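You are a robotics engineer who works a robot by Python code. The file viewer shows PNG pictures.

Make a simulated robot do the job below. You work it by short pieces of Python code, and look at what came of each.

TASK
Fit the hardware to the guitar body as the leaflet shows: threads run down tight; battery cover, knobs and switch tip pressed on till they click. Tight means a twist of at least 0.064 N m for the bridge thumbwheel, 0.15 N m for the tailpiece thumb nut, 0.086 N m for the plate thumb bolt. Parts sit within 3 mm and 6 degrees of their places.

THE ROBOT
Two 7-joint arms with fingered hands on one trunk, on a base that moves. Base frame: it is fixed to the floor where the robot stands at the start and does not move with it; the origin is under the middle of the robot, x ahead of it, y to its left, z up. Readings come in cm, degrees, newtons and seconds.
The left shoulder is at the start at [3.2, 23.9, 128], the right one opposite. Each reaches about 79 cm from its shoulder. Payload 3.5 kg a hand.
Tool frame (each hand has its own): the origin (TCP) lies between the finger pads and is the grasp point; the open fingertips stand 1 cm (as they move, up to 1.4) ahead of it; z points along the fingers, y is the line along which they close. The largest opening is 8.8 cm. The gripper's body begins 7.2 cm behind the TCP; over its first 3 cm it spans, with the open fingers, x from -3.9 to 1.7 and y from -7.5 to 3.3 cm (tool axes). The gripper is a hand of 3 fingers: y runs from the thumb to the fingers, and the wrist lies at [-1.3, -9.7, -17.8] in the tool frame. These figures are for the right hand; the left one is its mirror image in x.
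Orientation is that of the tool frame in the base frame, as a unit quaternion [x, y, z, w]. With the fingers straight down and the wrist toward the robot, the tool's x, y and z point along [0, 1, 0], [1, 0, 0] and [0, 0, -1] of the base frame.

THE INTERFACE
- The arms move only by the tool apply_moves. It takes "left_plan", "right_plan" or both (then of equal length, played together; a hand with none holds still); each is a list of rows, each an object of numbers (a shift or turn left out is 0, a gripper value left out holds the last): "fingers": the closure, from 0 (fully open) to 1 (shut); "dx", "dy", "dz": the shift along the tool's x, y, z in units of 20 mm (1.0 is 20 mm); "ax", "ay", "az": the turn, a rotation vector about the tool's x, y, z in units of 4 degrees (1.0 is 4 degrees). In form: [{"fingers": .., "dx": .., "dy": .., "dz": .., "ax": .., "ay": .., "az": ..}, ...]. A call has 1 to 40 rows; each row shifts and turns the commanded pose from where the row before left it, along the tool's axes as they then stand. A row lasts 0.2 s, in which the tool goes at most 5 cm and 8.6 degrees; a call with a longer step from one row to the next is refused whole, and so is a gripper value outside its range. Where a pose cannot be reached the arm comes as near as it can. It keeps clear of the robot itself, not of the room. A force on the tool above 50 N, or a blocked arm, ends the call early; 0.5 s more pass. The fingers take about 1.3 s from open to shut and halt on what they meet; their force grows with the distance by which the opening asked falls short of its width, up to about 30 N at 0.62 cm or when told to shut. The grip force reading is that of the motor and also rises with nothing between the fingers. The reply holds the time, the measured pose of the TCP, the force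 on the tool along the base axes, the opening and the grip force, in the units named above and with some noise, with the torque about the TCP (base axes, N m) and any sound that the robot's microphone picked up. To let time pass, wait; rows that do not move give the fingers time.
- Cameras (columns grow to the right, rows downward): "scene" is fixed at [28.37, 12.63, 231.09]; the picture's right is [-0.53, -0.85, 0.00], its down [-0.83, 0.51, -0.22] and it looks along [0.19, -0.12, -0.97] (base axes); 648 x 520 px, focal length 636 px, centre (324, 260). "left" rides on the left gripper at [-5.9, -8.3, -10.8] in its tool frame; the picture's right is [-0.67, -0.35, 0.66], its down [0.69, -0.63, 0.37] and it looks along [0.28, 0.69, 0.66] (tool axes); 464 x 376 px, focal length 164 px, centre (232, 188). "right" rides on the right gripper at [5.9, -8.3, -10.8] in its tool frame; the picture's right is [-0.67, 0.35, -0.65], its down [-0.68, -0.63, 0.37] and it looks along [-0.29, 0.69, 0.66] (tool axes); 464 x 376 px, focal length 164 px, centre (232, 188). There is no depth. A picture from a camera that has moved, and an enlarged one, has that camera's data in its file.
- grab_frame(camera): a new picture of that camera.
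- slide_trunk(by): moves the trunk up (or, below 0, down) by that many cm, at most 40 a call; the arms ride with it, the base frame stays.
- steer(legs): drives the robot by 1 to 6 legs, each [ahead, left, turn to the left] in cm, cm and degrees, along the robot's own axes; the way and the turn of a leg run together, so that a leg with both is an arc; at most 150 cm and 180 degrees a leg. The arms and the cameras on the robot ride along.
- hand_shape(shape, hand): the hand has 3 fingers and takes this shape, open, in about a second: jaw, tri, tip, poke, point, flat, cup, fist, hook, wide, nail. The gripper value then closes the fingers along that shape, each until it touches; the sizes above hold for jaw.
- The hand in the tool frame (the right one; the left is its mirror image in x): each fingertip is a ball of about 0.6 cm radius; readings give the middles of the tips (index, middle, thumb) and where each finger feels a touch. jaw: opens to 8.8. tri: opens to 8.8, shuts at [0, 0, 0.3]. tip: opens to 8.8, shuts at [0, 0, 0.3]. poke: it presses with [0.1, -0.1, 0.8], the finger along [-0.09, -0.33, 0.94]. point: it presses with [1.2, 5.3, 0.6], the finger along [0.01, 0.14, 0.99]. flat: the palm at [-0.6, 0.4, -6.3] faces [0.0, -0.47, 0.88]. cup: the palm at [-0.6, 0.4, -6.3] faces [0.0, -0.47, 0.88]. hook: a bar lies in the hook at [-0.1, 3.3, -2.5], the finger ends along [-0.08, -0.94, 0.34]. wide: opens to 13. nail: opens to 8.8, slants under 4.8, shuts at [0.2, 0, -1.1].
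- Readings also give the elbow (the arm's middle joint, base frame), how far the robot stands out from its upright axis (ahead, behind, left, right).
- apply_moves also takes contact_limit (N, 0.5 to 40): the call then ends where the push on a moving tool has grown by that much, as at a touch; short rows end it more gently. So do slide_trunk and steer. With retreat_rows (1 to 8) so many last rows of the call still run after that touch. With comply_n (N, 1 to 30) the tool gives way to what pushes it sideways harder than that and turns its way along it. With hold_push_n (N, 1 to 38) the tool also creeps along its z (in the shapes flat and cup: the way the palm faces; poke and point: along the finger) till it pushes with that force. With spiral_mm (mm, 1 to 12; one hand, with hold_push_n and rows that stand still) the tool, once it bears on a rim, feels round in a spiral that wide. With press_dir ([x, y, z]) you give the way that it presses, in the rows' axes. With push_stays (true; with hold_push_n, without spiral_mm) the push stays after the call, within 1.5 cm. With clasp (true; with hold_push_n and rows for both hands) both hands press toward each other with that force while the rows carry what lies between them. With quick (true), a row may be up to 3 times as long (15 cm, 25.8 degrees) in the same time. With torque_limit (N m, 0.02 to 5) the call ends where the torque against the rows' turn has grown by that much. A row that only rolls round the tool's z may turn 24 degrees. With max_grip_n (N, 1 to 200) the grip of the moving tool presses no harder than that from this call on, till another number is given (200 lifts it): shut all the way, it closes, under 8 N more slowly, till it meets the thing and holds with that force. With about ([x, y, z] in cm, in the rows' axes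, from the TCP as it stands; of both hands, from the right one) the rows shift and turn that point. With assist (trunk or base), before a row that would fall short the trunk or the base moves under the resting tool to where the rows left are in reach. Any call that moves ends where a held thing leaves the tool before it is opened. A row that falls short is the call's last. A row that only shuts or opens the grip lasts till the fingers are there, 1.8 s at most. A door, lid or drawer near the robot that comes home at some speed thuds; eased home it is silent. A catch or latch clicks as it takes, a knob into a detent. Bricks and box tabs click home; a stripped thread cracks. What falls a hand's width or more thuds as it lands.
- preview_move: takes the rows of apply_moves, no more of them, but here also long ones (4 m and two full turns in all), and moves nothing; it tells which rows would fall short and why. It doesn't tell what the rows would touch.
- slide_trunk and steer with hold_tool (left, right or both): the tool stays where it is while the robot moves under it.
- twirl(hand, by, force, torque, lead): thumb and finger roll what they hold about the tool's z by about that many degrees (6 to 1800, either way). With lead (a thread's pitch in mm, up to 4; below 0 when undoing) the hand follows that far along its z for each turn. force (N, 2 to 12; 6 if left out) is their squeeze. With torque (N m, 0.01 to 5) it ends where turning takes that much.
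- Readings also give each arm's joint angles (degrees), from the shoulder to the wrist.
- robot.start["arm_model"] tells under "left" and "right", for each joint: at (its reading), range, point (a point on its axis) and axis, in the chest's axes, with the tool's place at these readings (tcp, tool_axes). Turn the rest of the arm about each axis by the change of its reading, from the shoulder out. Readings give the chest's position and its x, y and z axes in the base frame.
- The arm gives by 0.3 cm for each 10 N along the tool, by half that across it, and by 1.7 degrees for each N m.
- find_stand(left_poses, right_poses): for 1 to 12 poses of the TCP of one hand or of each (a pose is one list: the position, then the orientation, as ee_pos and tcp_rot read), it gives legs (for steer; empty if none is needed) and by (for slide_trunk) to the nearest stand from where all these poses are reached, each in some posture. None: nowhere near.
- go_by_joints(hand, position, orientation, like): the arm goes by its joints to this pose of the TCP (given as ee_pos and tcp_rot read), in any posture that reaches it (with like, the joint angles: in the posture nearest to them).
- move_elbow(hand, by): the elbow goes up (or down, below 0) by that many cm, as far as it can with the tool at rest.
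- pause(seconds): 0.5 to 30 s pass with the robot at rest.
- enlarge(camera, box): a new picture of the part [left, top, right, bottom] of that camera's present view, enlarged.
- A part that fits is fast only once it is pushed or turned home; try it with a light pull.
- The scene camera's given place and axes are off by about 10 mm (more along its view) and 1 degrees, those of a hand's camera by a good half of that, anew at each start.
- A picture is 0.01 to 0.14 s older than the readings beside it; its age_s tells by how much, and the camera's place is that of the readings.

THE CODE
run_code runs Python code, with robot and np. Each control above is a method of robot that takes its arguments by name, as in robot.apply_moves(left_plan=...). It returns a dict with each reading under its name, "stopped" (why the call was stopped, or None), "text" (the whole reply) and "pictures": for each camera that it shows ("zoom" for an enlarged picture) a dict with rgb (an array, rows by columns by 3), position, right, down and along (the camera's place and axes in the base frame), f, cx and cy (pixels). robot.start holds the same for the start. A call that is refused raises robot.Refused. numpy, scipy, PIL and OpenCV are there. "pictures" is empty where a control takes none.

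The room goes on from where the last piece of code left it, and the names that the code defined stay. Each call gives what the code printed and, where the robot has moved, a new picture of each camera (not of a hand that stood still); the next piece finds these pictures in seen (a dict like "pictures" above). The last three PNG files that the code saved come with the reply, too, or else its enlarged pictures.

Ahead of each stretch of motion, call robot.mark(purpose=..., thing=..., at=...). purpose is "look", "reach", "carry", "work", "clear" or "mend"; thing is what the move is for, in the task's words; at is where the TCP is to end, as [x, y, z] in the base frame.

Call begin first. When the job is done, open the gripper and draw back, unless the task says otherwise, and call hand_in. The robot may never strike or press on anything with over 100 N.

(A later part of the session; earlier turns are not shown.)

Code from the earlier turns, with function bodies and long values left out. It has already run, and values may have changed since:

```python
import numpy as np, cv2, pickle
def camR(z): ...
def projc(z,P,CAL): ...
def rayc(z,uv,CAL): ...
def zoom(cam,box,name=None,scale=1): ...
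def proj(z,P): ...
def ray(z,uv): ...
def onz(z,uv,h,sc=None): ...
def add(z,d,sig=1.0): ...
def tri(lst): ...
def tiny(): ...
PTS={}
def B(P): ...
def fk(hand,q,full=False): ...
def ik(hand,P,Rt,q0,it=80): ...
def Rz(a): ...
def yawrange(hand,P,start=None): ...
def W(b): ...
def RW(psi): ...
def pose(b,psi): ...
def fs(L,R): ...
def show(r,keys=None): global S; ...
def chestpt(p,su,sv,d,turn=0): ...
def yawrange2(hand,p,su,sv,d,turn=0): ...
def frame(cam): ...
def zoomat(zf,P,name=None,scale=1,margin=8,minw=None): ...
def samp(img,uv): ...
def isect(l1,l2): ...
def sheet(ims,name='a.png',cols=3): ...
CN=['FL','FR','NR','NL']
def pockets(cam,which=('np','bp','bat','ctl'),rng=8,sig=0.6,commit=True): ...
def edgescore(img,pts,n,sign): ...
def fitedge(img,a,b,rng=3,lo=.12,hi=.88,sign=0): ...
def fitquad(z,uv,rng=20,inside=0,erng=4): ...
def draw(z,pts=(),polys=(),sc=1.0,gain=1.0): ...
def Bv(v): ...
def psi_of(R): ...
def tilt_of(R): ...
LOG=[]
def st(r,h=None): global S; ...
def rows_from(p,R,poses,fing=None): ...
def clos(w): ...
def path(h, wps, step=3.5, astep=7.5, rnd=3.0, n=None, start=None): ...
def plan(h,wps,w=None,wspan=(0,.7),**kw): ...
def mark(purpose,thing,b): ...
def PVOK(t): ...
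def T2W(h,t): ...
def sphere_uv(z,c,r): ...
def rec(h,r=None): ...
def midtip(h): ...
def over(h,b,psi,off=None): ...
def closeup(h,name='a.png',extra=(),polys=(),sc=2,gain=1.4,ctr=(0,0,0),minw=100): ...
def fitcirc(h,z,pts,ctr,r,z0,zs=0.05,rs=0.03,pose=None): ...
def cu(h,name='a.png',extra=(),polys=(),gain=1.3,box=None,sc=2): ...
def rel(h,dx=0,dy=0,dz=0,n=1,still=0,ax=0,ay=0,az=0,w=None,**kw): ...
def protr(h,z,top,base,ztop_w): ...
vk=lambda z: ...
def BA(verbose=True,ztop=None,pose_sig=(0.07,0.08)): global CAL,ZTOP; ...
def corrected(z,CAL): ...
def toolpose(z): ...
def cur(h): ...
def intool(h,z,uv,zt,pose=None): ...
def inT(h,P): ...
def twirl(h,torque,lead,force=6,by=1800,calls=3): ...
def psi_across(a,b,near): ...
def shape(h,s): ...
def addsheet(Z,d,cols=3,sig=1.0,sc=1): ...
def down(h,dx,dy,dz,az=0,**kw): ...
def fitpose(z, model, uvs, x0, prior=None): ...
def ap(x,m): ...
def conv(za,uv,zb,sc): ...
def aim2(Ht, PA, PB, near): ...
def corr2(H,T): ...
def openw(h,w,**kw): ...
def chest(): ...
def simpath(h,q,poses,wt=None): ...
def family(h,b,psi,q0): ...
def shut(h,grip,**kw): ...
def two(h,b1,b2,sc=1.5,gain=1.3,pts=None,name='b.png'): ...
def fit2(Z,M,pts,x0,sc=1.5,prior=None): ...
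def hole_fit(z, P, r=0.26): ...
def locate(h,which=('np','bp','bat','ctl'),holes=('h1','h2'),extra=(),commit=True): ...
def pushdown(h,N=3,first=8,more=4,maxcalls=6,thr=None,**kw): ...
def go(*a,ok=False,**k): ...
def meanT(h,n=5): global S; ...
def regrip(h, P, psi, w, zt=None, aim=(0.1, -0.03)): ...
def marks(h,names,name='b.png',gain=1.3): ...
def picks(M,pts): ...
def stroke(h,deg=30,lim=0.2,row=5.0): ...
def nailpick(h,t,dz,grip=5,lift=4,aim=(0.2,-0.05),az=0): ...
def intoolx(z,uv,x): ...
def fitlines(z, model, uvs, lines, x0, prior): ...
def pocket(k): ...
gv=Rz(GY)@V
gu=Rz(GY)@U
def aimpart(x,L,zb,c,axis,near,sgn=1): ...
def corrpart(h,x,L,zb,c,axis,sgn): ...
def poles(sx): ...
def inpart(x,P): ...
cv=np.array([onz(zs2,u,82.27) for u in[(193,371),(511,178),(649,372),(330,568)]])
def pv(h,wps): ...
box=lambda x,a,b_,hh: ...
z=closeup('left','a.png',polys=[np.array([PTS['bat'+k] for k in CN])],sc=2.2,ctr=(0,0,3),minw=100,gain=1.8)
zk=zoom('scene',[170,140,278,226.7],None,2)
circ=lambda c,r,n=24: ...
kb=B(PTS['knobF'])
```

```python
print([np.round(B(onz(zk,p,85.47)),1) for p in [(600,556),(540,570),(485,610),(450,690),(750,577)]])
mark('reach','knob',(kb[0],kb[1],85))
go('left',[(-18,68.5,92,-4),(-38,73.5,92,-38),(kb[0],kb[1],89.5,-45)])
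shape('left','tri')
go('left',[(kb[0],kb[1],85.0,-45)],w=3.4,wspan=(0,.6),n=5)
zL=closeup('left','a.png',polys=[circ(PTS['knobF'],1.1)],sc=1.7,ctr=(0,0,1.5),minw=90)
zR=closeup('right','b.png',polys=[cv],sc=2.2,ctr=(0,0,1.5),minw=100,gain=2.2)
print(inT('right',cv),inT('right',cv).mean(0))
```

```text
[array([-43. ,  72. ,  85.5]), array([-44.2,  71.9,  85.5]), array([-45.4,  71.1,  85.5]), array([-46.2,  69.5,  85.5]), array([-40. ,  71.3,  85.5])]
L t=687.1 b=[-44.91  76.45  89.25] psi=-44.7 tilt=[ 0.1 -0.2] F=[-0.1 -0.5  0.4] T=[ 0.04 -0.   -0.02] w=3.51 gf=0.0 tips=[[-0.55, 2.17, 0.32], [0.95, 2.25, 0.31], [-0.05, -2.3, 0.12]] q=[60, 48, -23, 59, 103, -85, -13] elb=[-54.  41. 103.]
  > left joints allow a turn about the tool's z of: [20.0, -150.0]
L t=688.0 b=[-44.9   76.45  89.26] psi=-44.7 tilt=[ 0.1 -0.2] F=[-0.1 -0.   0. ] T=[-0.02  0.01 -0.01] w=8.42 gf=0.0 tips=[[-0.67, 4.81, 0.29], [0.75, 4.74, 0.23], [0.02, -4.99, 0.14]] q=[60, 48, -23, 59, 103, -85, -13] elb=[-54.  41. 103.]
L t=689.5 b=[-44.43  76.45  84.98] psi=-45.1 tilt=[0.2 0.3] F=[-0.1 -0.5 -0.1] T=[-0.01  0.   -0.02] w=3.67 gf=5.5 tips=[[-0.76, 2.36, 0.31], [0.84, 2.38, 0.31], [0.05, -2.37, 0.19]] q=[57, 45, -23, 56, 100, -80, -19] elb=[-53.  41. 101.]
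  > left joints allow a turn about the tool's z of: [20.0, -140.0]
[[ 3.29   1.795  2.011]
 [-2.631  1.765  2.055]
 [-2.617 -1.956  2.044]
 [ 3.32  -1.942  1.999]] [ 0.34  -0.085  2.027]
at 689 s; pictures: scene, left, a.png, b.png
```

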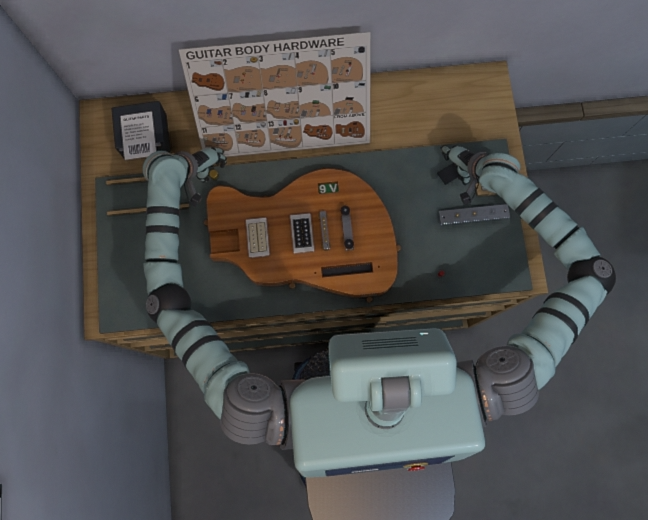

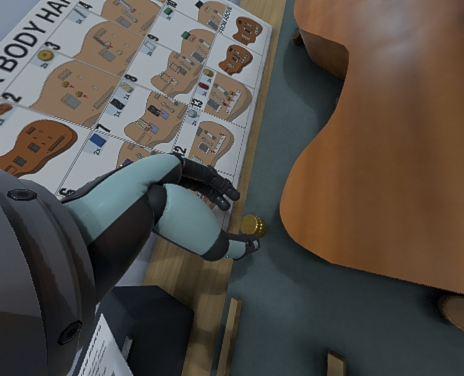

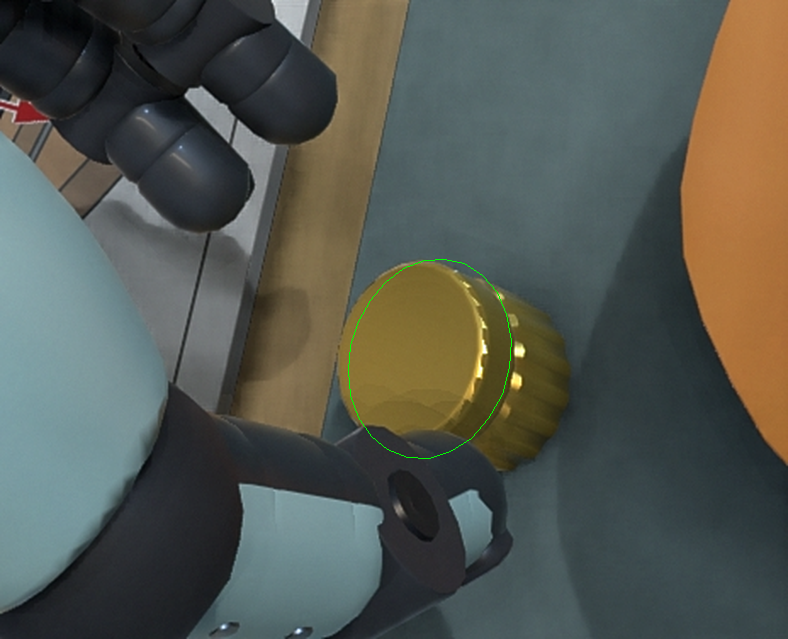

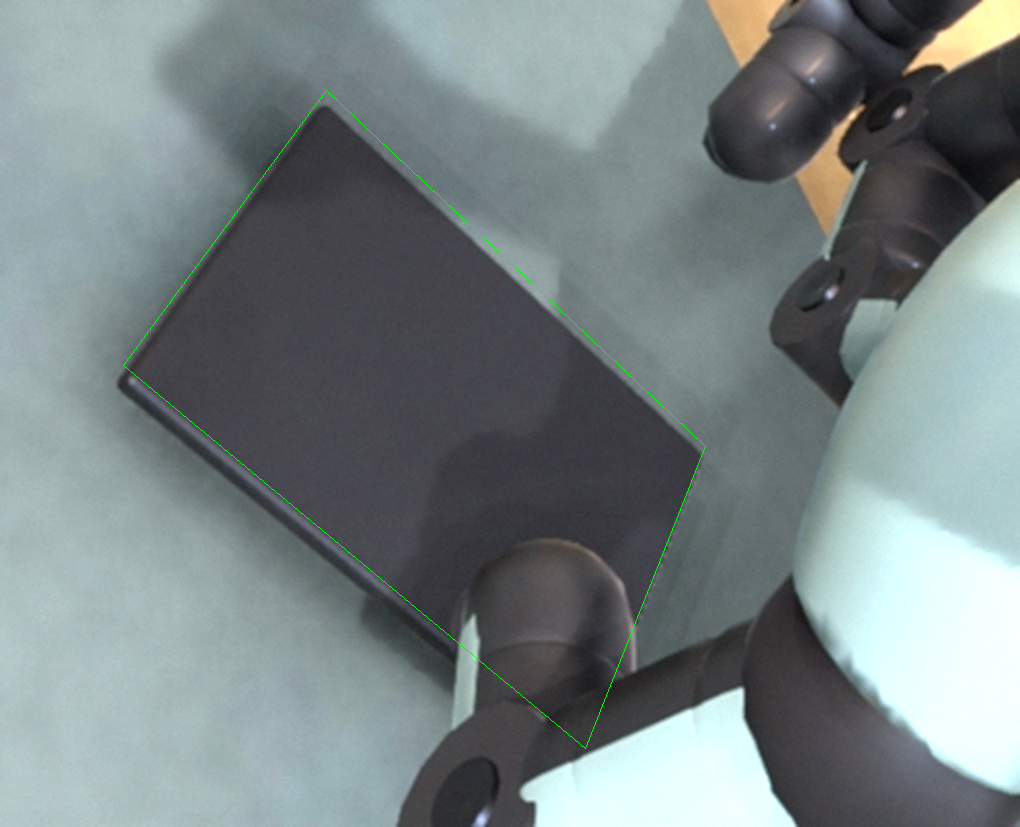

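```python
Q=np.array([onz(zR,p,82.27) for p in [(325,101),(704,455),(126,379)]]); t=inT('right',Q); print(t)
tc=(t[1]+t[2])/2; print(tc, 'yaw',np.degrees(np.arctan2(*(t[0]-t[1])[[1,0]])))
mark('reach','battery cover',(13.9,70.8,81.4))
down('right',tc[0]-0.2,tc[1]+0.03,tc[2]+0.85)
z=closeup('right','a.png',polys=[cv],sc=2.2,ctr=(0,0,-0.8),minw=110,gain=2.2)
```

```text
[[ 3.236  1.686  2.011]
 [-2.659  1.661  2.055]
 [ 3.229 -2.02   2.   ]]
[ 0.285 -0.179  2.028] yaw 0.24426051375947533
R t=691.3 b=[14.03 70.74 81.42] psi=26.3 tilt=[0.3 0.3] F=[-0.5  0.4 -0.3] T=[-0.    0.03  0.  ] w=4.44 gf=0.0 tips=[[-0.03, 2.89, -1.12], [-0.77, -0.25, -3.97], [0.01, -2.84, -1.09]] q=[53, 61, -50, 88, 80, -54, 25] elb=[ 33.  37. 103.]
  > right joints allow a turn about the tool's z of: [110.0, -80.0]
at 691 s; pictures: scene, right, a.png
```

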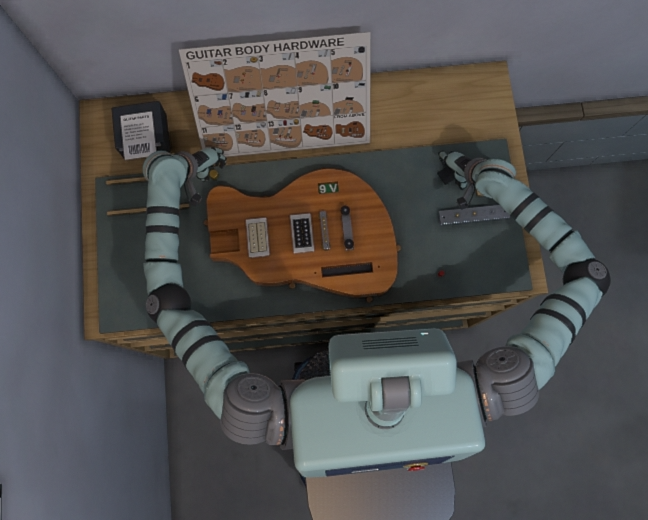

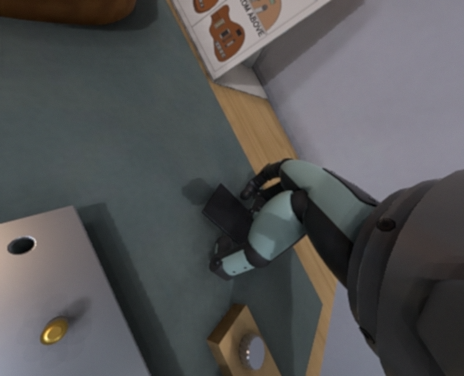

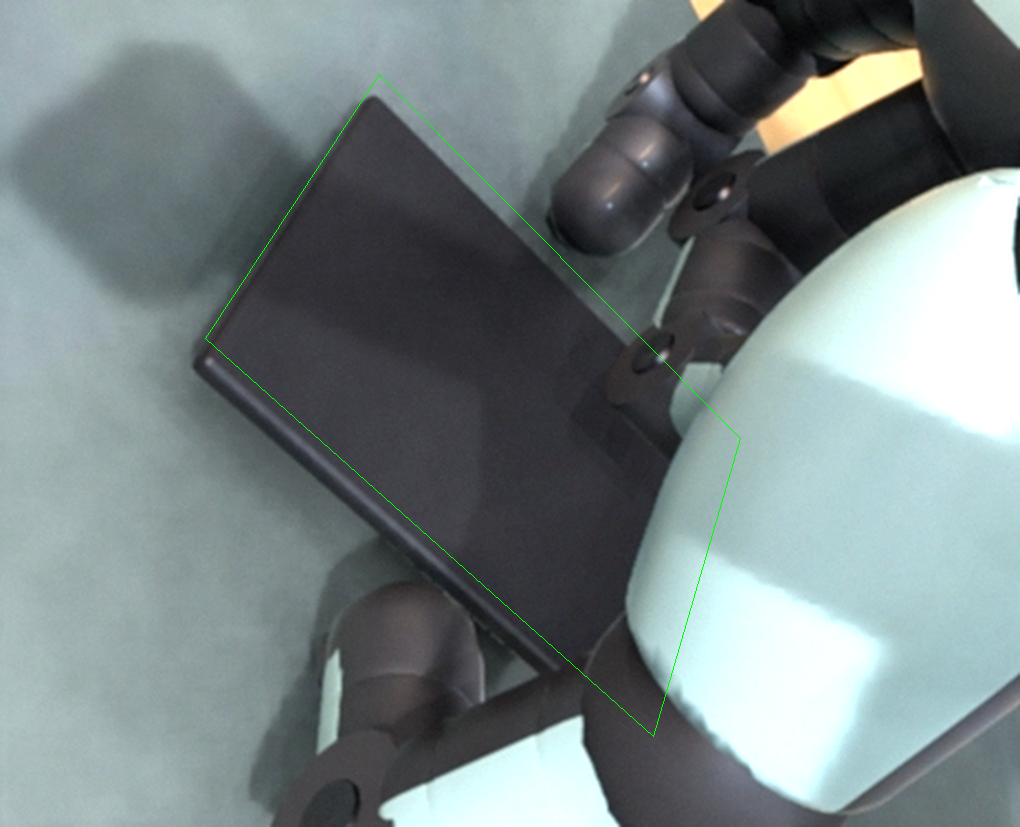

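```python
shut('right',6)
z=closeup('right','a.png',polys=[cv],sc=2.2,ctr=(0,0,-0.8),minw=110,gain=2.2)
```

```text
R t=693.0 b=[13.92 70.86 81.57] psi=26.4 tilt=[0.3 0.4] F=[0.3 0.6 1.5] T=[0.   0.01 0.  ] w=3.26 gf=6.2 tips=[[0.09, 2.25, -1.05], [-0.68, -0.32, -4.69], [0.14, -2.42, -1.11]] q=[53, 61, -50, 88, 80, -54, 25] elb=[ 33.  37. 103.]
  > left_mean force: [-0.09, -0.19, 0.02]
  > right_mean force: [0.08, 0.08, 1.2]
  > right_touch: [[-0.05, 1.8, -0.75], -, [0.06, -2.0, -0.65]]
  > right joints allow a turn about the tool's z of: [110.0, -80.0]
at 693 s; pictures: scene, right, a.png
```

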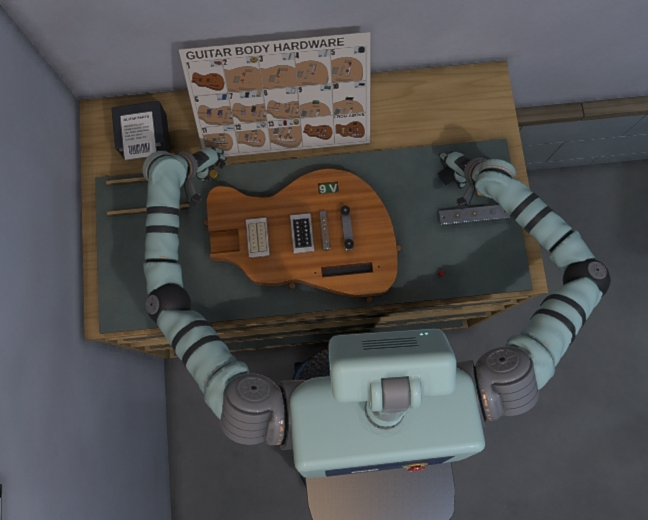

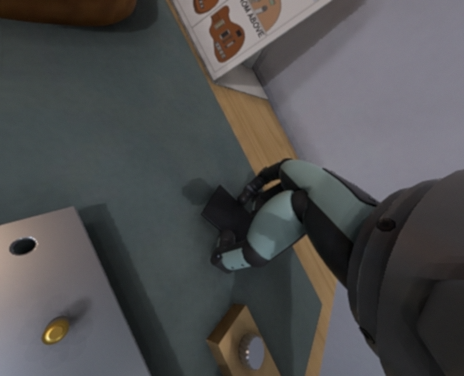

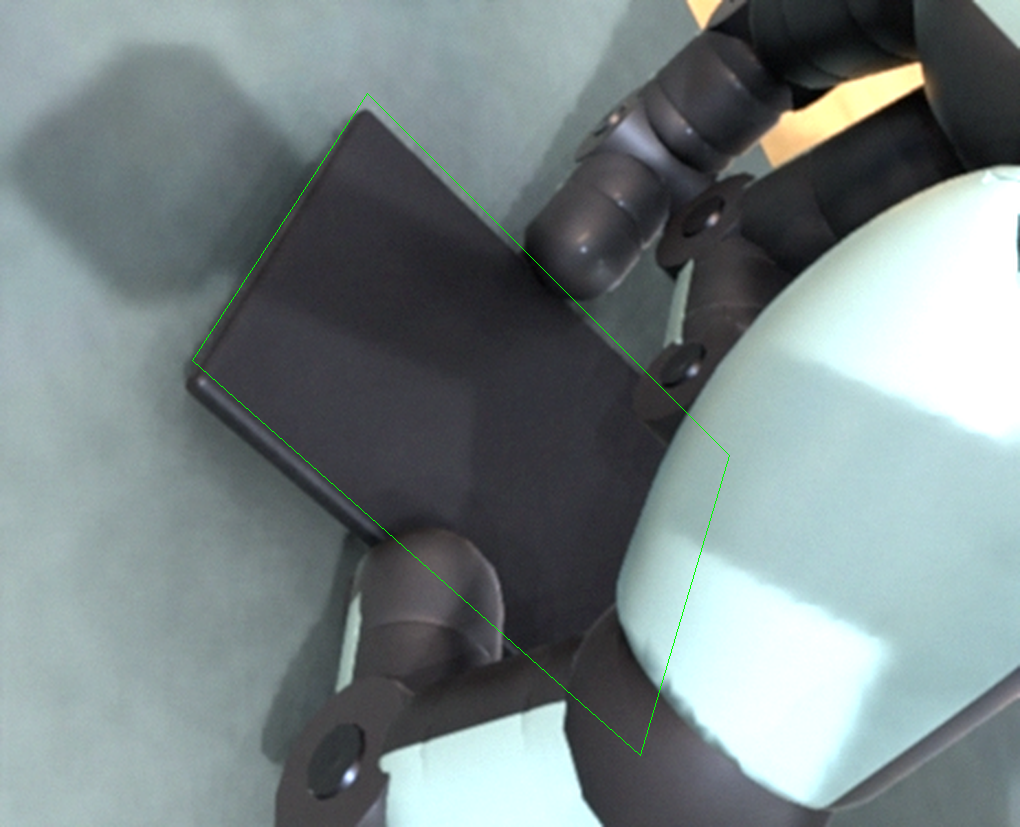

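```python
import re
for tx in LOG:
    if 'nail' in tx and '_touch' in tx:
        L=[l for l in tx.split('\n') if l.startswith(('time_s','left_touch','right_touch','left_shape','right_shape','left_gripper_w','right_gripper_w'))]
        s=' | '.join(L)
        if re.search(r'-0\.[4-9]\d?\], -',s) : print(s[:260])
```

```text
time_s: 15.0 | left_gripper_width: 8.78 | left_shape: jaw | right_gripper_width: 3.31 | right_shape: nail | right_touch: [[0.42, 1.93, -0.45], -, [-0.08, -1.98, -0.52]]
time_s: 16.1 | left_gripper_width: 8.78 | left_shape: jaw | right_gripper_width: 1.89 | right_shape: nail | right_touch: [[0.3, 1.11, -0.63], -, [0.0, -1.22, -1.01]]
time_s: 17.4 | left_gripper_width: 8.78 | left_shape: jaw | right_gripper_width: 1.75 | right_shape: nail | right_touch: [[0.01, 1.0, -0.76], -, [-0.04, -1.19, -0.7]]
time_s: 21.0 | left_gripper_width: 8.78 | left_shape: jaw | right_gripper_width: 1.66 | right_shape: nail | right_touch: [[-0.01, 0.99, -0.76], -, [-0.11, -1.25, -0.72]]
time_s: 22.2 | left_gripper_width: 8.78 | left_shape: jaw | right_gripper_width: 1.66 | right_shape: nail | right_touch: [[-0.03, 0.99, -0.78], -, [-0.11, -1.16, -0.65]]
time_s: 24.2 | left_gripper_width: 8.78 | left_shape: jaw | right_gripper_width: 1.66 | right_shape: nail | right_touch: [[-0.07, 1.03, -0.69], -, [-0.09, -1.12, -0.68]]
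time_s: 27.1 | left_gripper_width: 8.78 | left_shape: jaw | right_gripper_width: 1.64 | right_shape: nail | right_touch: [[-0.12, 1.1, -0.74], -, [-0.14, -1.11, -0.77]]
time_s: 28.5 | left_gripper_width: 8.78 | left_shape: jaw | right_gripper_width: 1.63 | right_shape: nail | right_touch: [[-0.1, 1.17, -0.66], -, [-0.15, -1.12, -0.73]]
time_s: 122.6 | left_gripper_width: 8.78 | left_shape: jaw | right_gripper_width: 3.28 | right_shape: nail | right_touch: [[0.37, 1.96, -0.42], -, -]
time_s: 124.1 | left_gripper_width: 8.78 | left_shape: jaw | right_gripper_width: 1.92 | right_shape: nail | right_touch: [[0.19, 1.11, -0.92], -, [0.03, -1.22, -0.88]]
time_s: 125.1 | left_gripper_width: 8.78 | left_shape: jaw | right_gripper_width: 1.87 | right_shape: nail | right_touch: [[0.11, 1.12, -0.97], -, [0.0, -1.12, -0.95]]
time_s: 128.9 | left_gripper_width: 8.78 | left_shape: jaw | right_gripper_width: 1.67 | right_shape: nail | right_touch: [[0.02, 1.08, -0.8], -, [-0.04, -1.11, -0.66]]
time_s: 134.8 | left_gripper_width: 8.78 | left_shape: jaw | right_gripper_width: 1.75 | right_shape: nail | right_touch: [[0.04, 1.12, -0.96], -, [-0.06, -1.19, -0.71]]
time_s: 546.0 | left_gripper_width: 5.01 | left_shape: jaw | right_gripper_width: 4.64 | right_shape: nail | right_touch: [[0.31, 2.67, -0.4], -, [-0.14, -2.61, -0.45]]
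time_s: 547.1 | left_gripper_width: 5.01 | left_shape: jaw | right_gripper_width: 3.57 | right_shape: nail | right_touch: [[0.17, 1.77, -0.76], -, [0.09, -1.89, -1.07]]
time_s: 555.0 | left_gripper_width: 5.01 | left_shape: jaw | right_gripper_width: 3.26 | right_shape: nail | right_touch: [[0.19, 1.91, -0.85], -, [0.19, -1.89, -1.11]]
time_s: 556.9 | left_gripper_width: 5.01 | left_shape: jaw | right_gripper_width: 3.26 | right_shape: nail | right_touch: [[0.19, 1.85, -0.88], -, [0.17, -1.89, -1.01]]
time_s: 693.0 | left_gripper_width: 3.51 | left_shape: tri | right_gripper_width: 3.26 | right_shape: nail | right_touch: [[-0.05, 1.8, -0.75], -, [0.06, -2.0, -0.65]]
at 693 s; pictures: none, as the robot has not moved
```

```python
c=pocket('bat'); cb=B(c)
mark('carry','battery cover',(cb[0],cb[1],85))
rel('right',dz=-3.2,n=4)
z=closeup('right','a.png',sc=2.2,ctr=(0,0,-0.8),minw=110,gain=2.2)
```

```text
R t=694.3 b=[13.86 70.92 84.7 ] psi=26.4 tilt=[0.3 0.3] F=[-0.8 -0.5 -0.1] T=[ 0.02 -0.   -0.02] w=3.14 gf=6.0 tips=[[0.1, 2.06, -0.98], [-0.67, -0.16, -4.94], [0.14, -2.42, -1.11]] q=[55, 64, -49, 90, 83, -57, 27] elb=[ 34.  38. 105.]
  > right_touch: [[-0.21, 1.9, -0.58], -, [-0.2, -1.88, -0.51]]
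  > right joints allow a turn about the tool's z of: [100.0, -90.0]
at 694 s; pictures: scene, right, a.png
```

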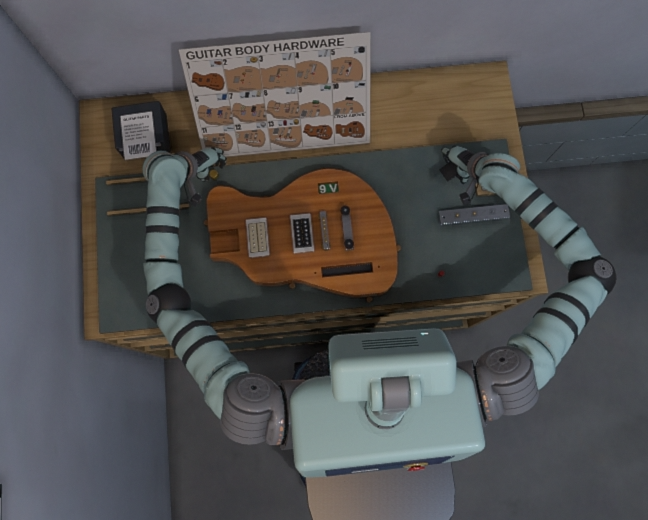

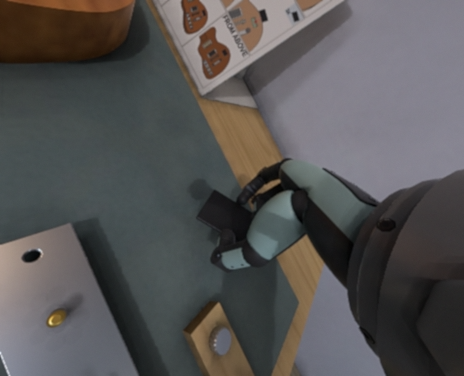

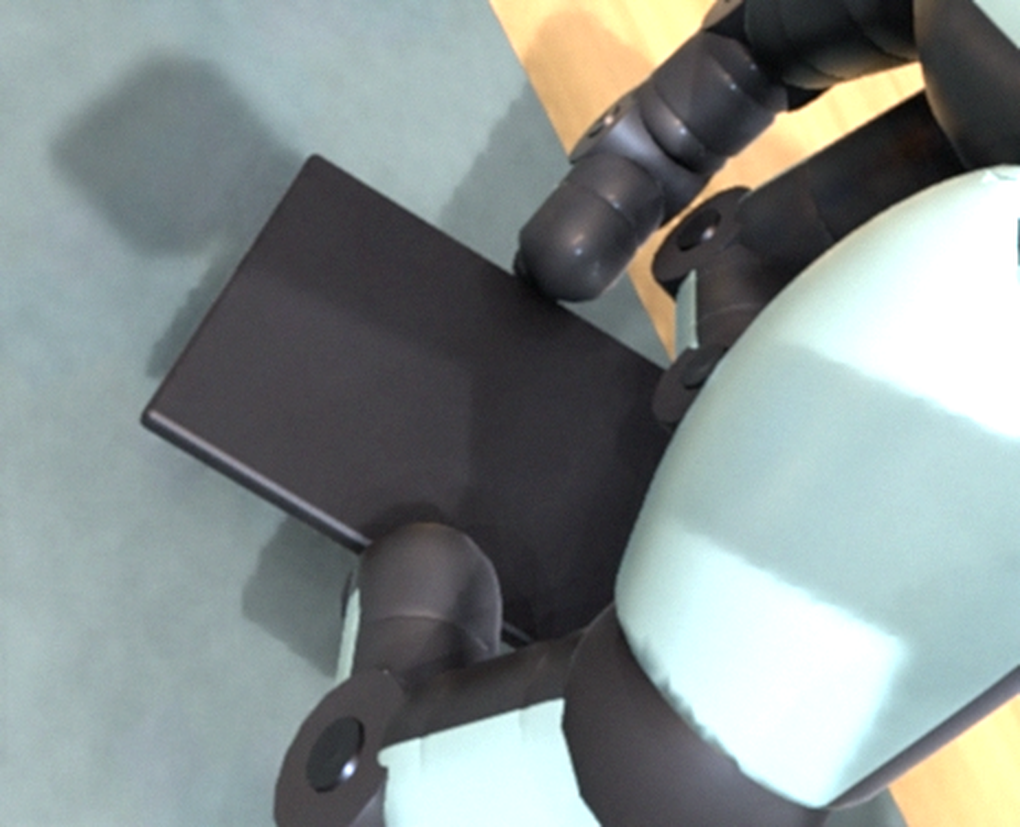

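```python
A_,B_=2.95,1.86
MC=[(A_,B_,0),(A_,-B_,0)]
xc=fitlines(z,MC,[(315,152),(150,410)],[((A_,B_,0),(-A_,B_,0),(510,272)),((A_,B_,0),(-A_,B_,0),(660,366)),((A_,-B_,0),(-A_,-B_,0),(360,537)),((A_,-B_,0),(-A_,-B_,0),(522,632))],[0.2,0,-0.65,0,0,0],[.15,.05,.1,3,20,2])
rect=lambda a,b,zz=0:[(a,b,zz),(-a,b,zz),(-a,-b,zz),(a,-b,zz)]
draw(z,[],[proj(z,T2W('right',ap(xc,rect(A_,B_))))],sc=2.2,gain=2.2).save('a.png')
zs=zoom('scene',[420,140,500,204],'b.png',1.5)
```

```text
pose [ -0.013  -0.04   -0.549   2.38  -17.562  -0.191] sd [0.022 0.04  0.058 0.545 0.696 0.391] res [ 0.  -0.1 -0.1  0.1 -0.1  0.3  0.5 -0.3]
at 694 s; pictures: a.png, b.png
```

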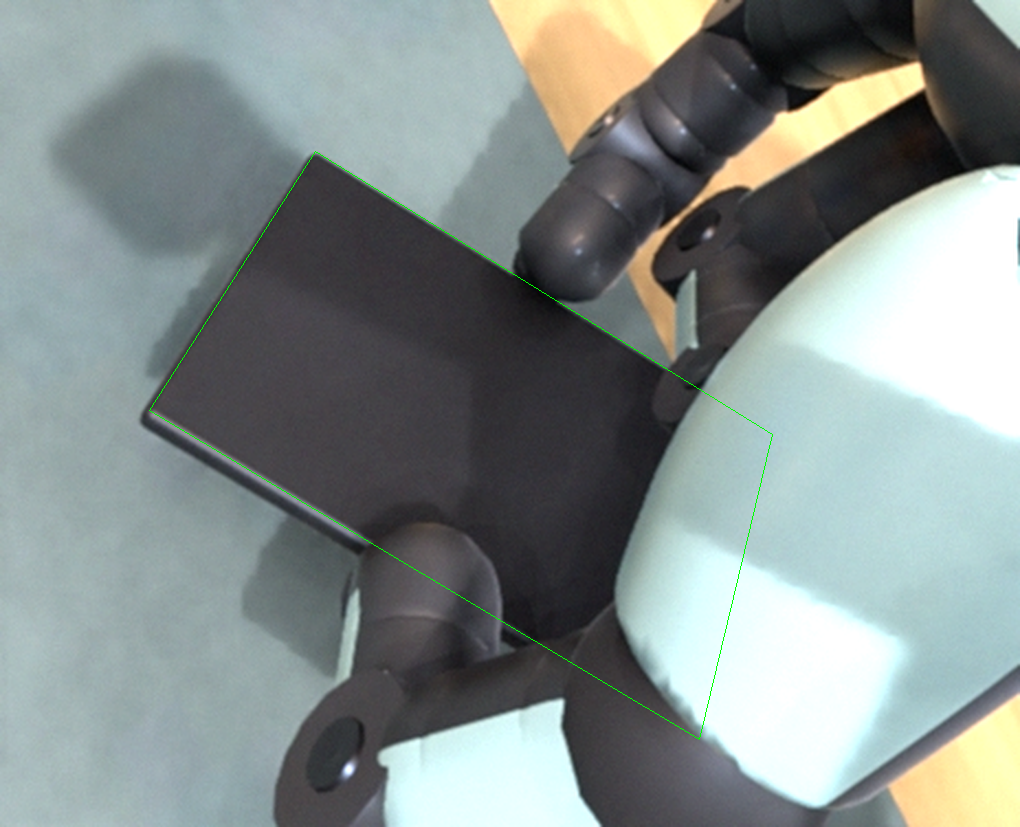

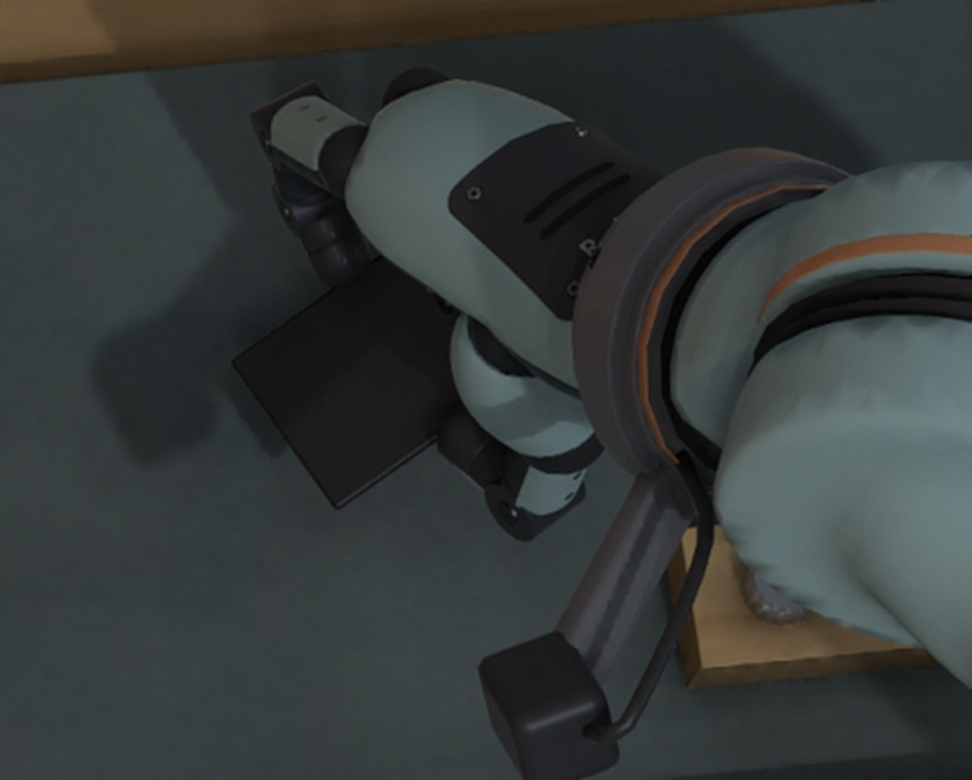

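```python
mark('mend','battery cover',(13.9,70.8,81.1))
down('right',0.1,0,2.9)
openw('right',4.3)
pushdown('right',2,first=4,more=3)
z=closeup('right','a.png',sc=2.2,ctr=(0,0,-1),minw=110,gain=2.2,polys=[cv])
```

```text
R t=695.3 b=[13.69 70.74 81.7 ] psi=26.4 tilt=[0.3 0.3] F=[0.7 0.3 0.1] T=[ 0.    0.01 -0.05] w=3.14 gf=5.6 tips=[[0.1, 2.06, -0.98], [-0.67, -0.16, -4.94], [0.14, -2.42, -1.11]] q=[53, 61, -49, 88, 80, -54, 26] elb=[ 33.  38. 104.]
  > right_touch: [[-0.19, 1.92, -0.5], -, [-0.09, -1.87, -0.51]]
  > right joints allow a turn about the tool's z of: [110.0, -80.0]
R t=696.7 b=[13.68 70.75 81.73] psi=26.4 tilt=[0.3 0.3] F=[ 0.8  0.2 -0.8] T=[ 0.01 -0.   -0.02] w=4.24 gf=0.0 tips=[[0.06, 2.81, -1.03], [-0.7, -0.26, -4.01], [-0.04, -2.81, -1.03]] q=[53, 61, -49, 88, 80, -54, 26] elb=[ 33.  38. 104.]
  > left_mean force: [0.13, -0.02, -0.07]
  > right_mean force: [-0.21, 0.51, 0.09]
  > right joints allow a turn about the tool's z of: [110.0, -80.0]
R t=700.5 b=[13.73 70.83 80.98] psi=26.3 tilt=[0.3 0.3] F=[-0.6 -0.6  1.5] T=[ 0.03 -0.01  0.01] w=4.24 gf=0.1 tips=[[0.0, 2.65, -1.09], [-0.7, -0.26, -4.01], [-0.04, -2.81, -1.03]] q=[53, 61, -50, 87, 79, -53, 25] elb=[ 33.  37. 103.]
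  > left_mean force: [0.13, -0.14, -0.16]
  > right_mean force: [0.12, 0.04, 1.27]
  > right_touch: [[0.3, 2.57, -0.47], -, -]
  > right joints allow a turn about the tool's z of: [110.0, -80.0]
at 701 s; pictures: scene, right, a.png
```

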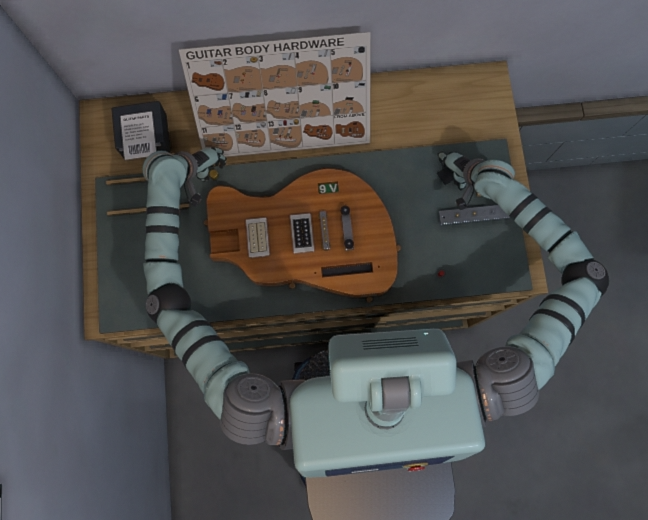

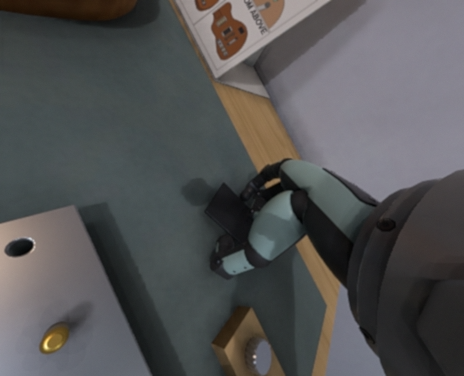

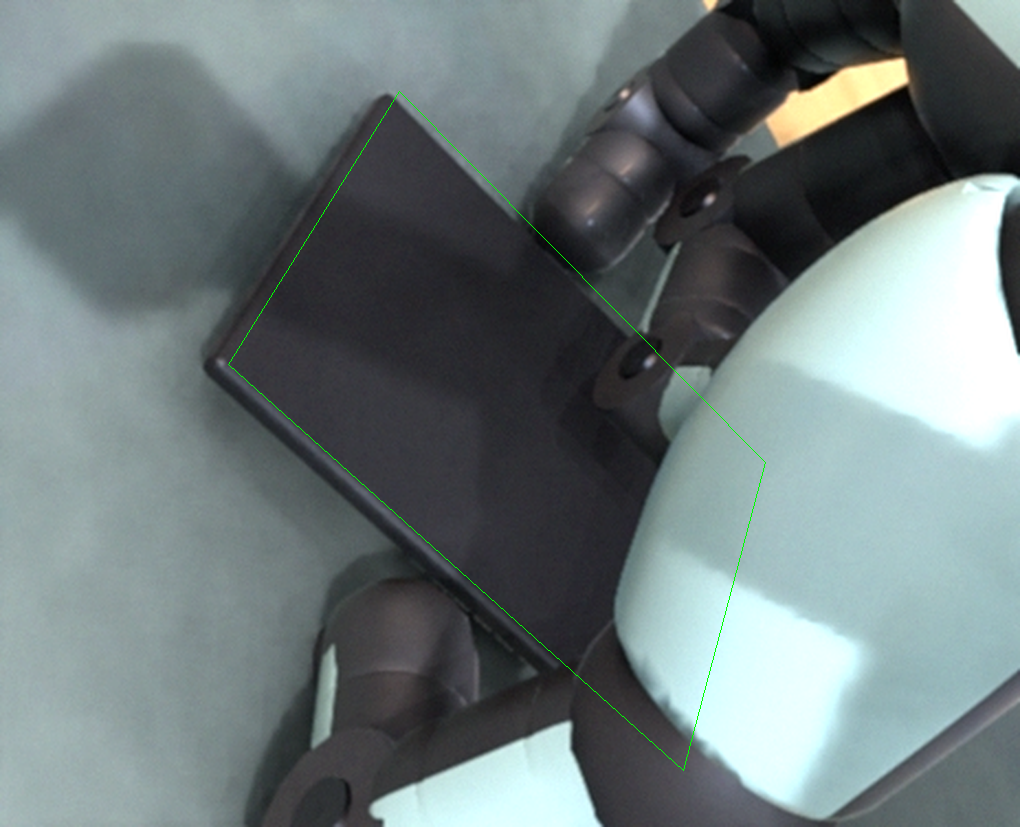

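```python
xc=fitlines(z,MC,[(389,92),(217,360)],[((A_,B_,0),(-A_,B_,0),(510,212)),((A_,B_,0),(-A_,B_,0),(625,331)),((A_,-B_,0),(-A_,-B_,0),(400,525)),((A_,-B_,0),(-A_,-B_,0),(555,660))],[0.1,0,-1.27,0,0,0],[.5,.3,.05,.5,.5,3])
rel('right',dx=xc[0]-0.08,dy=xc[1]+0.05,dz=-0.1,n=1)
shut('right',6)
```

```text
pose [-0.046 -0.1   -1.234  0.445 -0.18   0.592] sd [0.02  0.037 0.044 0.346 0.386 0.312] res [-0.  -0.4  0.1  0.2 -0.2  0.9  0.3 -0.9]
R t=701.0 b=[13.9  70.79 80.91] psi=26.4 tilt=[0.2 0.4] F=[-1.7  0.3  2.3] T=[0.02 0.01 0.  ] w=4.24 gf=0.1 tips=[[0.01, 2.78, -1.11], [-0.7, -0.26, -4.01], [-0.04, -2.81, -1.03]] q=[52, 61, -49, 87, 79, -53, 25] elb=[ 33.  37. 104.]
  > right_touch: [[0.37, 2.61, -0.37], -, -]
  > right joints allow a turn about the tool's z of: [110.0, -80.0]
R t=702.1 b=[13.97 70.89 81.02] psi=26.4 tilt=[0.2 0.2] F=[-0.3 -0.3 -0.1] T=[0.02 0.02 0.01] w=3.4 gf=5.9 tips=[[0.08, 2.23, -1.13], [-0.65, -0.37, -4.31], [0.17, -2.38, -1.17]] q=[53, 61, -50, 87, 79, -53, 25] elb=[ 33.  37. 104.]
  > left_mean force: [0.0, -0.17, -0.11]
  > right_mean force: [0.52, 0.18, 0.93]
  > right_touch: [[0.13, 1.8, -1.02], -, [0.11, -2.08, -1.12]]
  > right joints allow a turn about the tool's z of: [110.0, -80.0]
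at 702 s; pictures: scene, right, 895_zoom.png, 897_zoom.png
```

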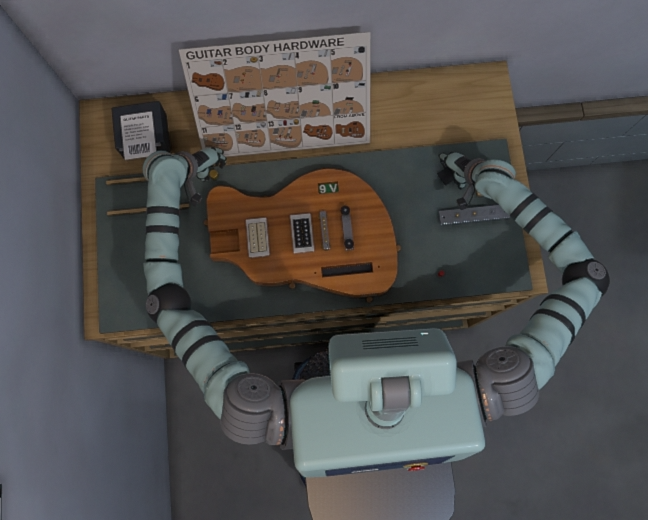

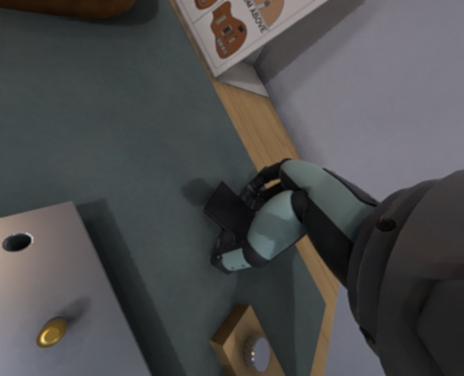

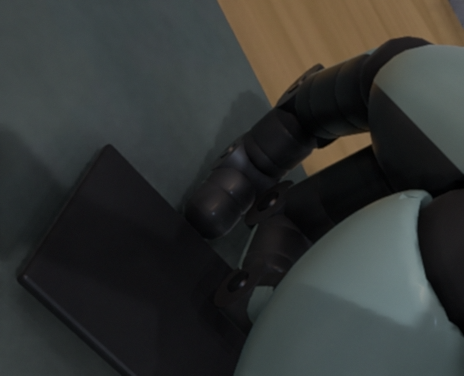

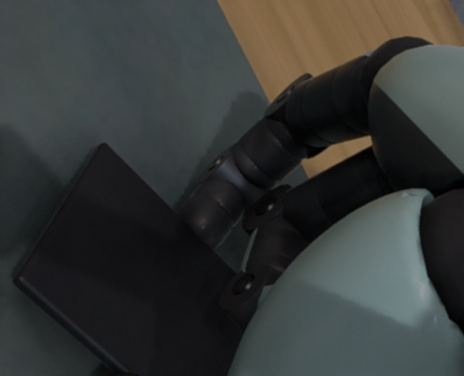

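```python
mark('carry','battery cover',(cb[0],cb[1],85))
st(robot.apply_moves(right_plan=[{'dz':-0.4},{'dz':-0.6},{'dz':-0.9},{'dz':-0.9},{'dz':-0.6}]),'right')
z=closeup('right','a.png',sc=2.2,ctr=(0,0,-1),minw=110,gain=2.2,polys=[T2W('right',ap(np.array([0.1,-0.13,-1.17,0,0,0.5]),rect(A_,B_)))])
zf=frame('left'); print(proj(zf,T2W('right',(0,0,-1))))
```

```text
R t=703.6 b=[14.06 70.78 87.72] psi=26.3 tilt=[0.3 0.3] F=[ 0.8 -0.2  0. ] T=[ 0.02 -0.04  0.  ] w=3.3 gf=6.0 tips=[[0.09, 2.22, -1.02], [-0.69, -0.21, -5.0], [0.17, -2.38, -1.17]] q=[58, 66, -48, 93, 87, -61, 29] elb=[ 34.  38. 107.]
  > right_touch: [[0.03, 1.86, -1.13], -, [0.08, -1.83, -1.06]]
  > right joints allow a turn about the tool's z of: [100.0, -90.0]
[[ 327.045 -154.18 ]]
at 704 s; pictures: scene, right, a.png
```

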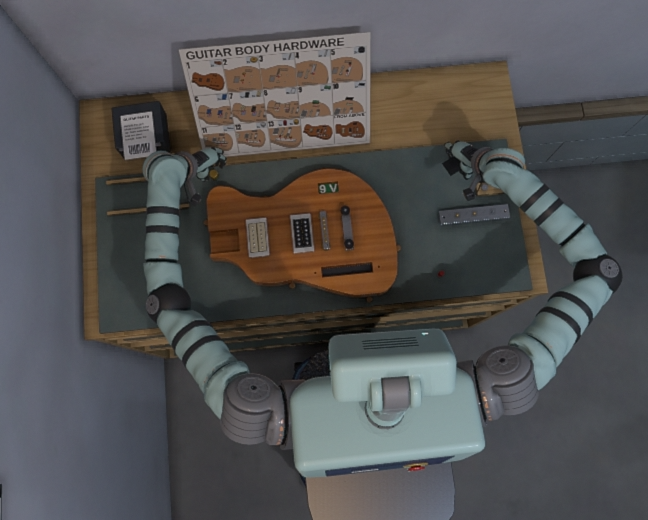

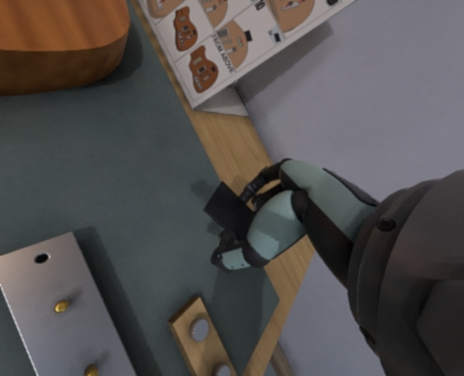

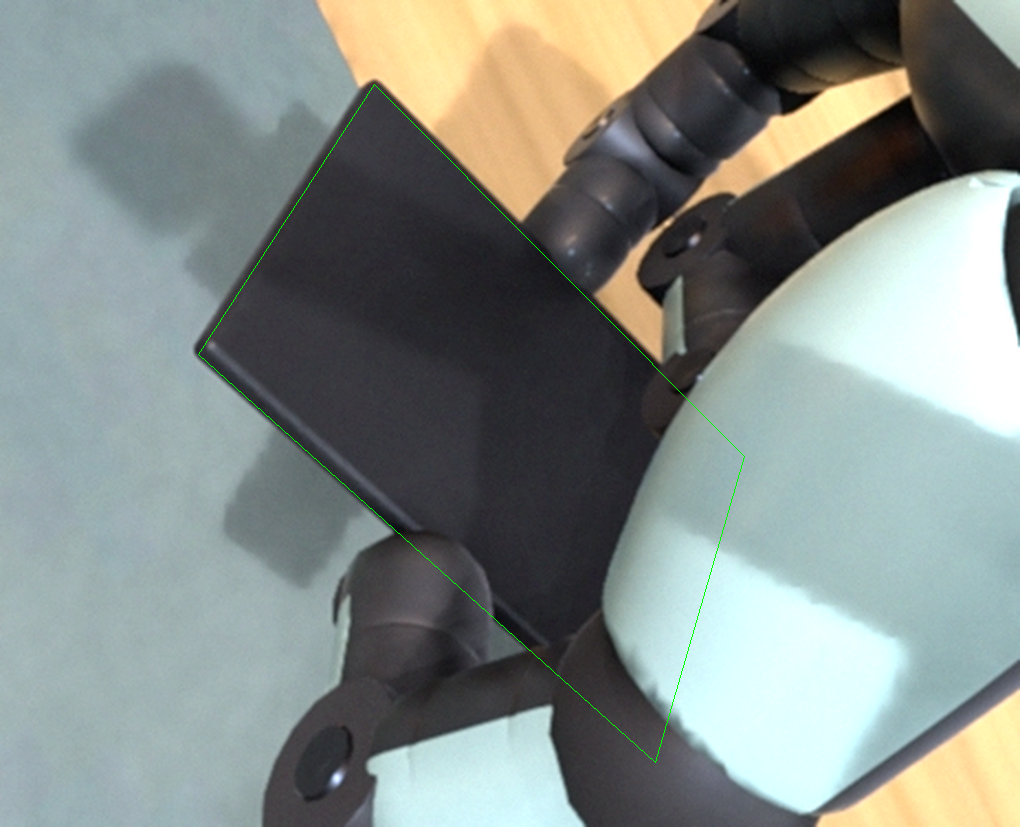

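```python
xc=fitlines(z,MC,[(375,77),(206,343)],[((A_,B_,0),(-A_,B_,0),(523,221)),((A_,B_,0),(-A_,B_,0),(660,362)),((A_,-B_,0),(-A_,-B_,0),(410,524)),((A_,-B_,0),(-A_,-B_,0),(545,640))],[0.05,0,-1.2,0,0,0],[.5,.05,.05,1.5,3,3])
m,ps=aimpart(xc,2.4,0.9,c,gu,0,-1); print(m,ps)
go('right',[(11,70.6,89.6,24),(m[0]+3,m[1],89.6,ps+1),(m[0],m[1],86.0,ps)],step=3.0)
zf=frame('right')
BP=np.array([PTS['bat'+k] for k in CN])
z=closeup('right','a.png',sc=2.2,ctr=(0,0,-0.8),minw=110,gain=2.0,polys=[T2W('right',ap(xc,rect(A_,B_))),BP])
M=marks('right',['h1','h2','ctlFL','ctlFR'])
print(proj(zf,[PTS[k] for k in ('h1','h2','ctlFL','ctlFR','tF','bF')]))
```

```text
pose [ 0.122 -0.001 -1.189  1.06  -0.218  0.126] sd [0.019 0.032 0.039 0.414 0.559 0.369] res [ 0.  -0.2  0.1  0.  -0.8  0.9  0.4 -0.7]
[-16.84   69.027  85.166] -0.04622472529783946
R t=707.2 b=[-16.94  69.1   85.91] psi=0.2 tilt=[ 0.3 -0.1] F=[0.8 0.2 0.2] T=[-0.01  0.04 -0.01] w=3.3 gf=6.1 tips=[[0.09, 2.22, -1.02], [-0.69, -0.21, -5.0], [0.17, -2.38, -1.17]] q=[78, 20, -65, 80, 64, -98, 104] elb=[ 11.  48. 104.]
  > right_touch: [[0.12, 1.9, -1.12], -, [0.15, -1.92, -1.05]]
  > right joints allow a turn about the tool's z of: [70.0, -110.0]
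[[-20481.004  23453.774]
 [   187.936   1053.183]
 [  -938.813   1712.791]
 [   174.474    908.808]
 [   246.446    325.967]
 [   175.587    288.926]]
at 707 s; pictures: scene, right, a.png, b.png
```

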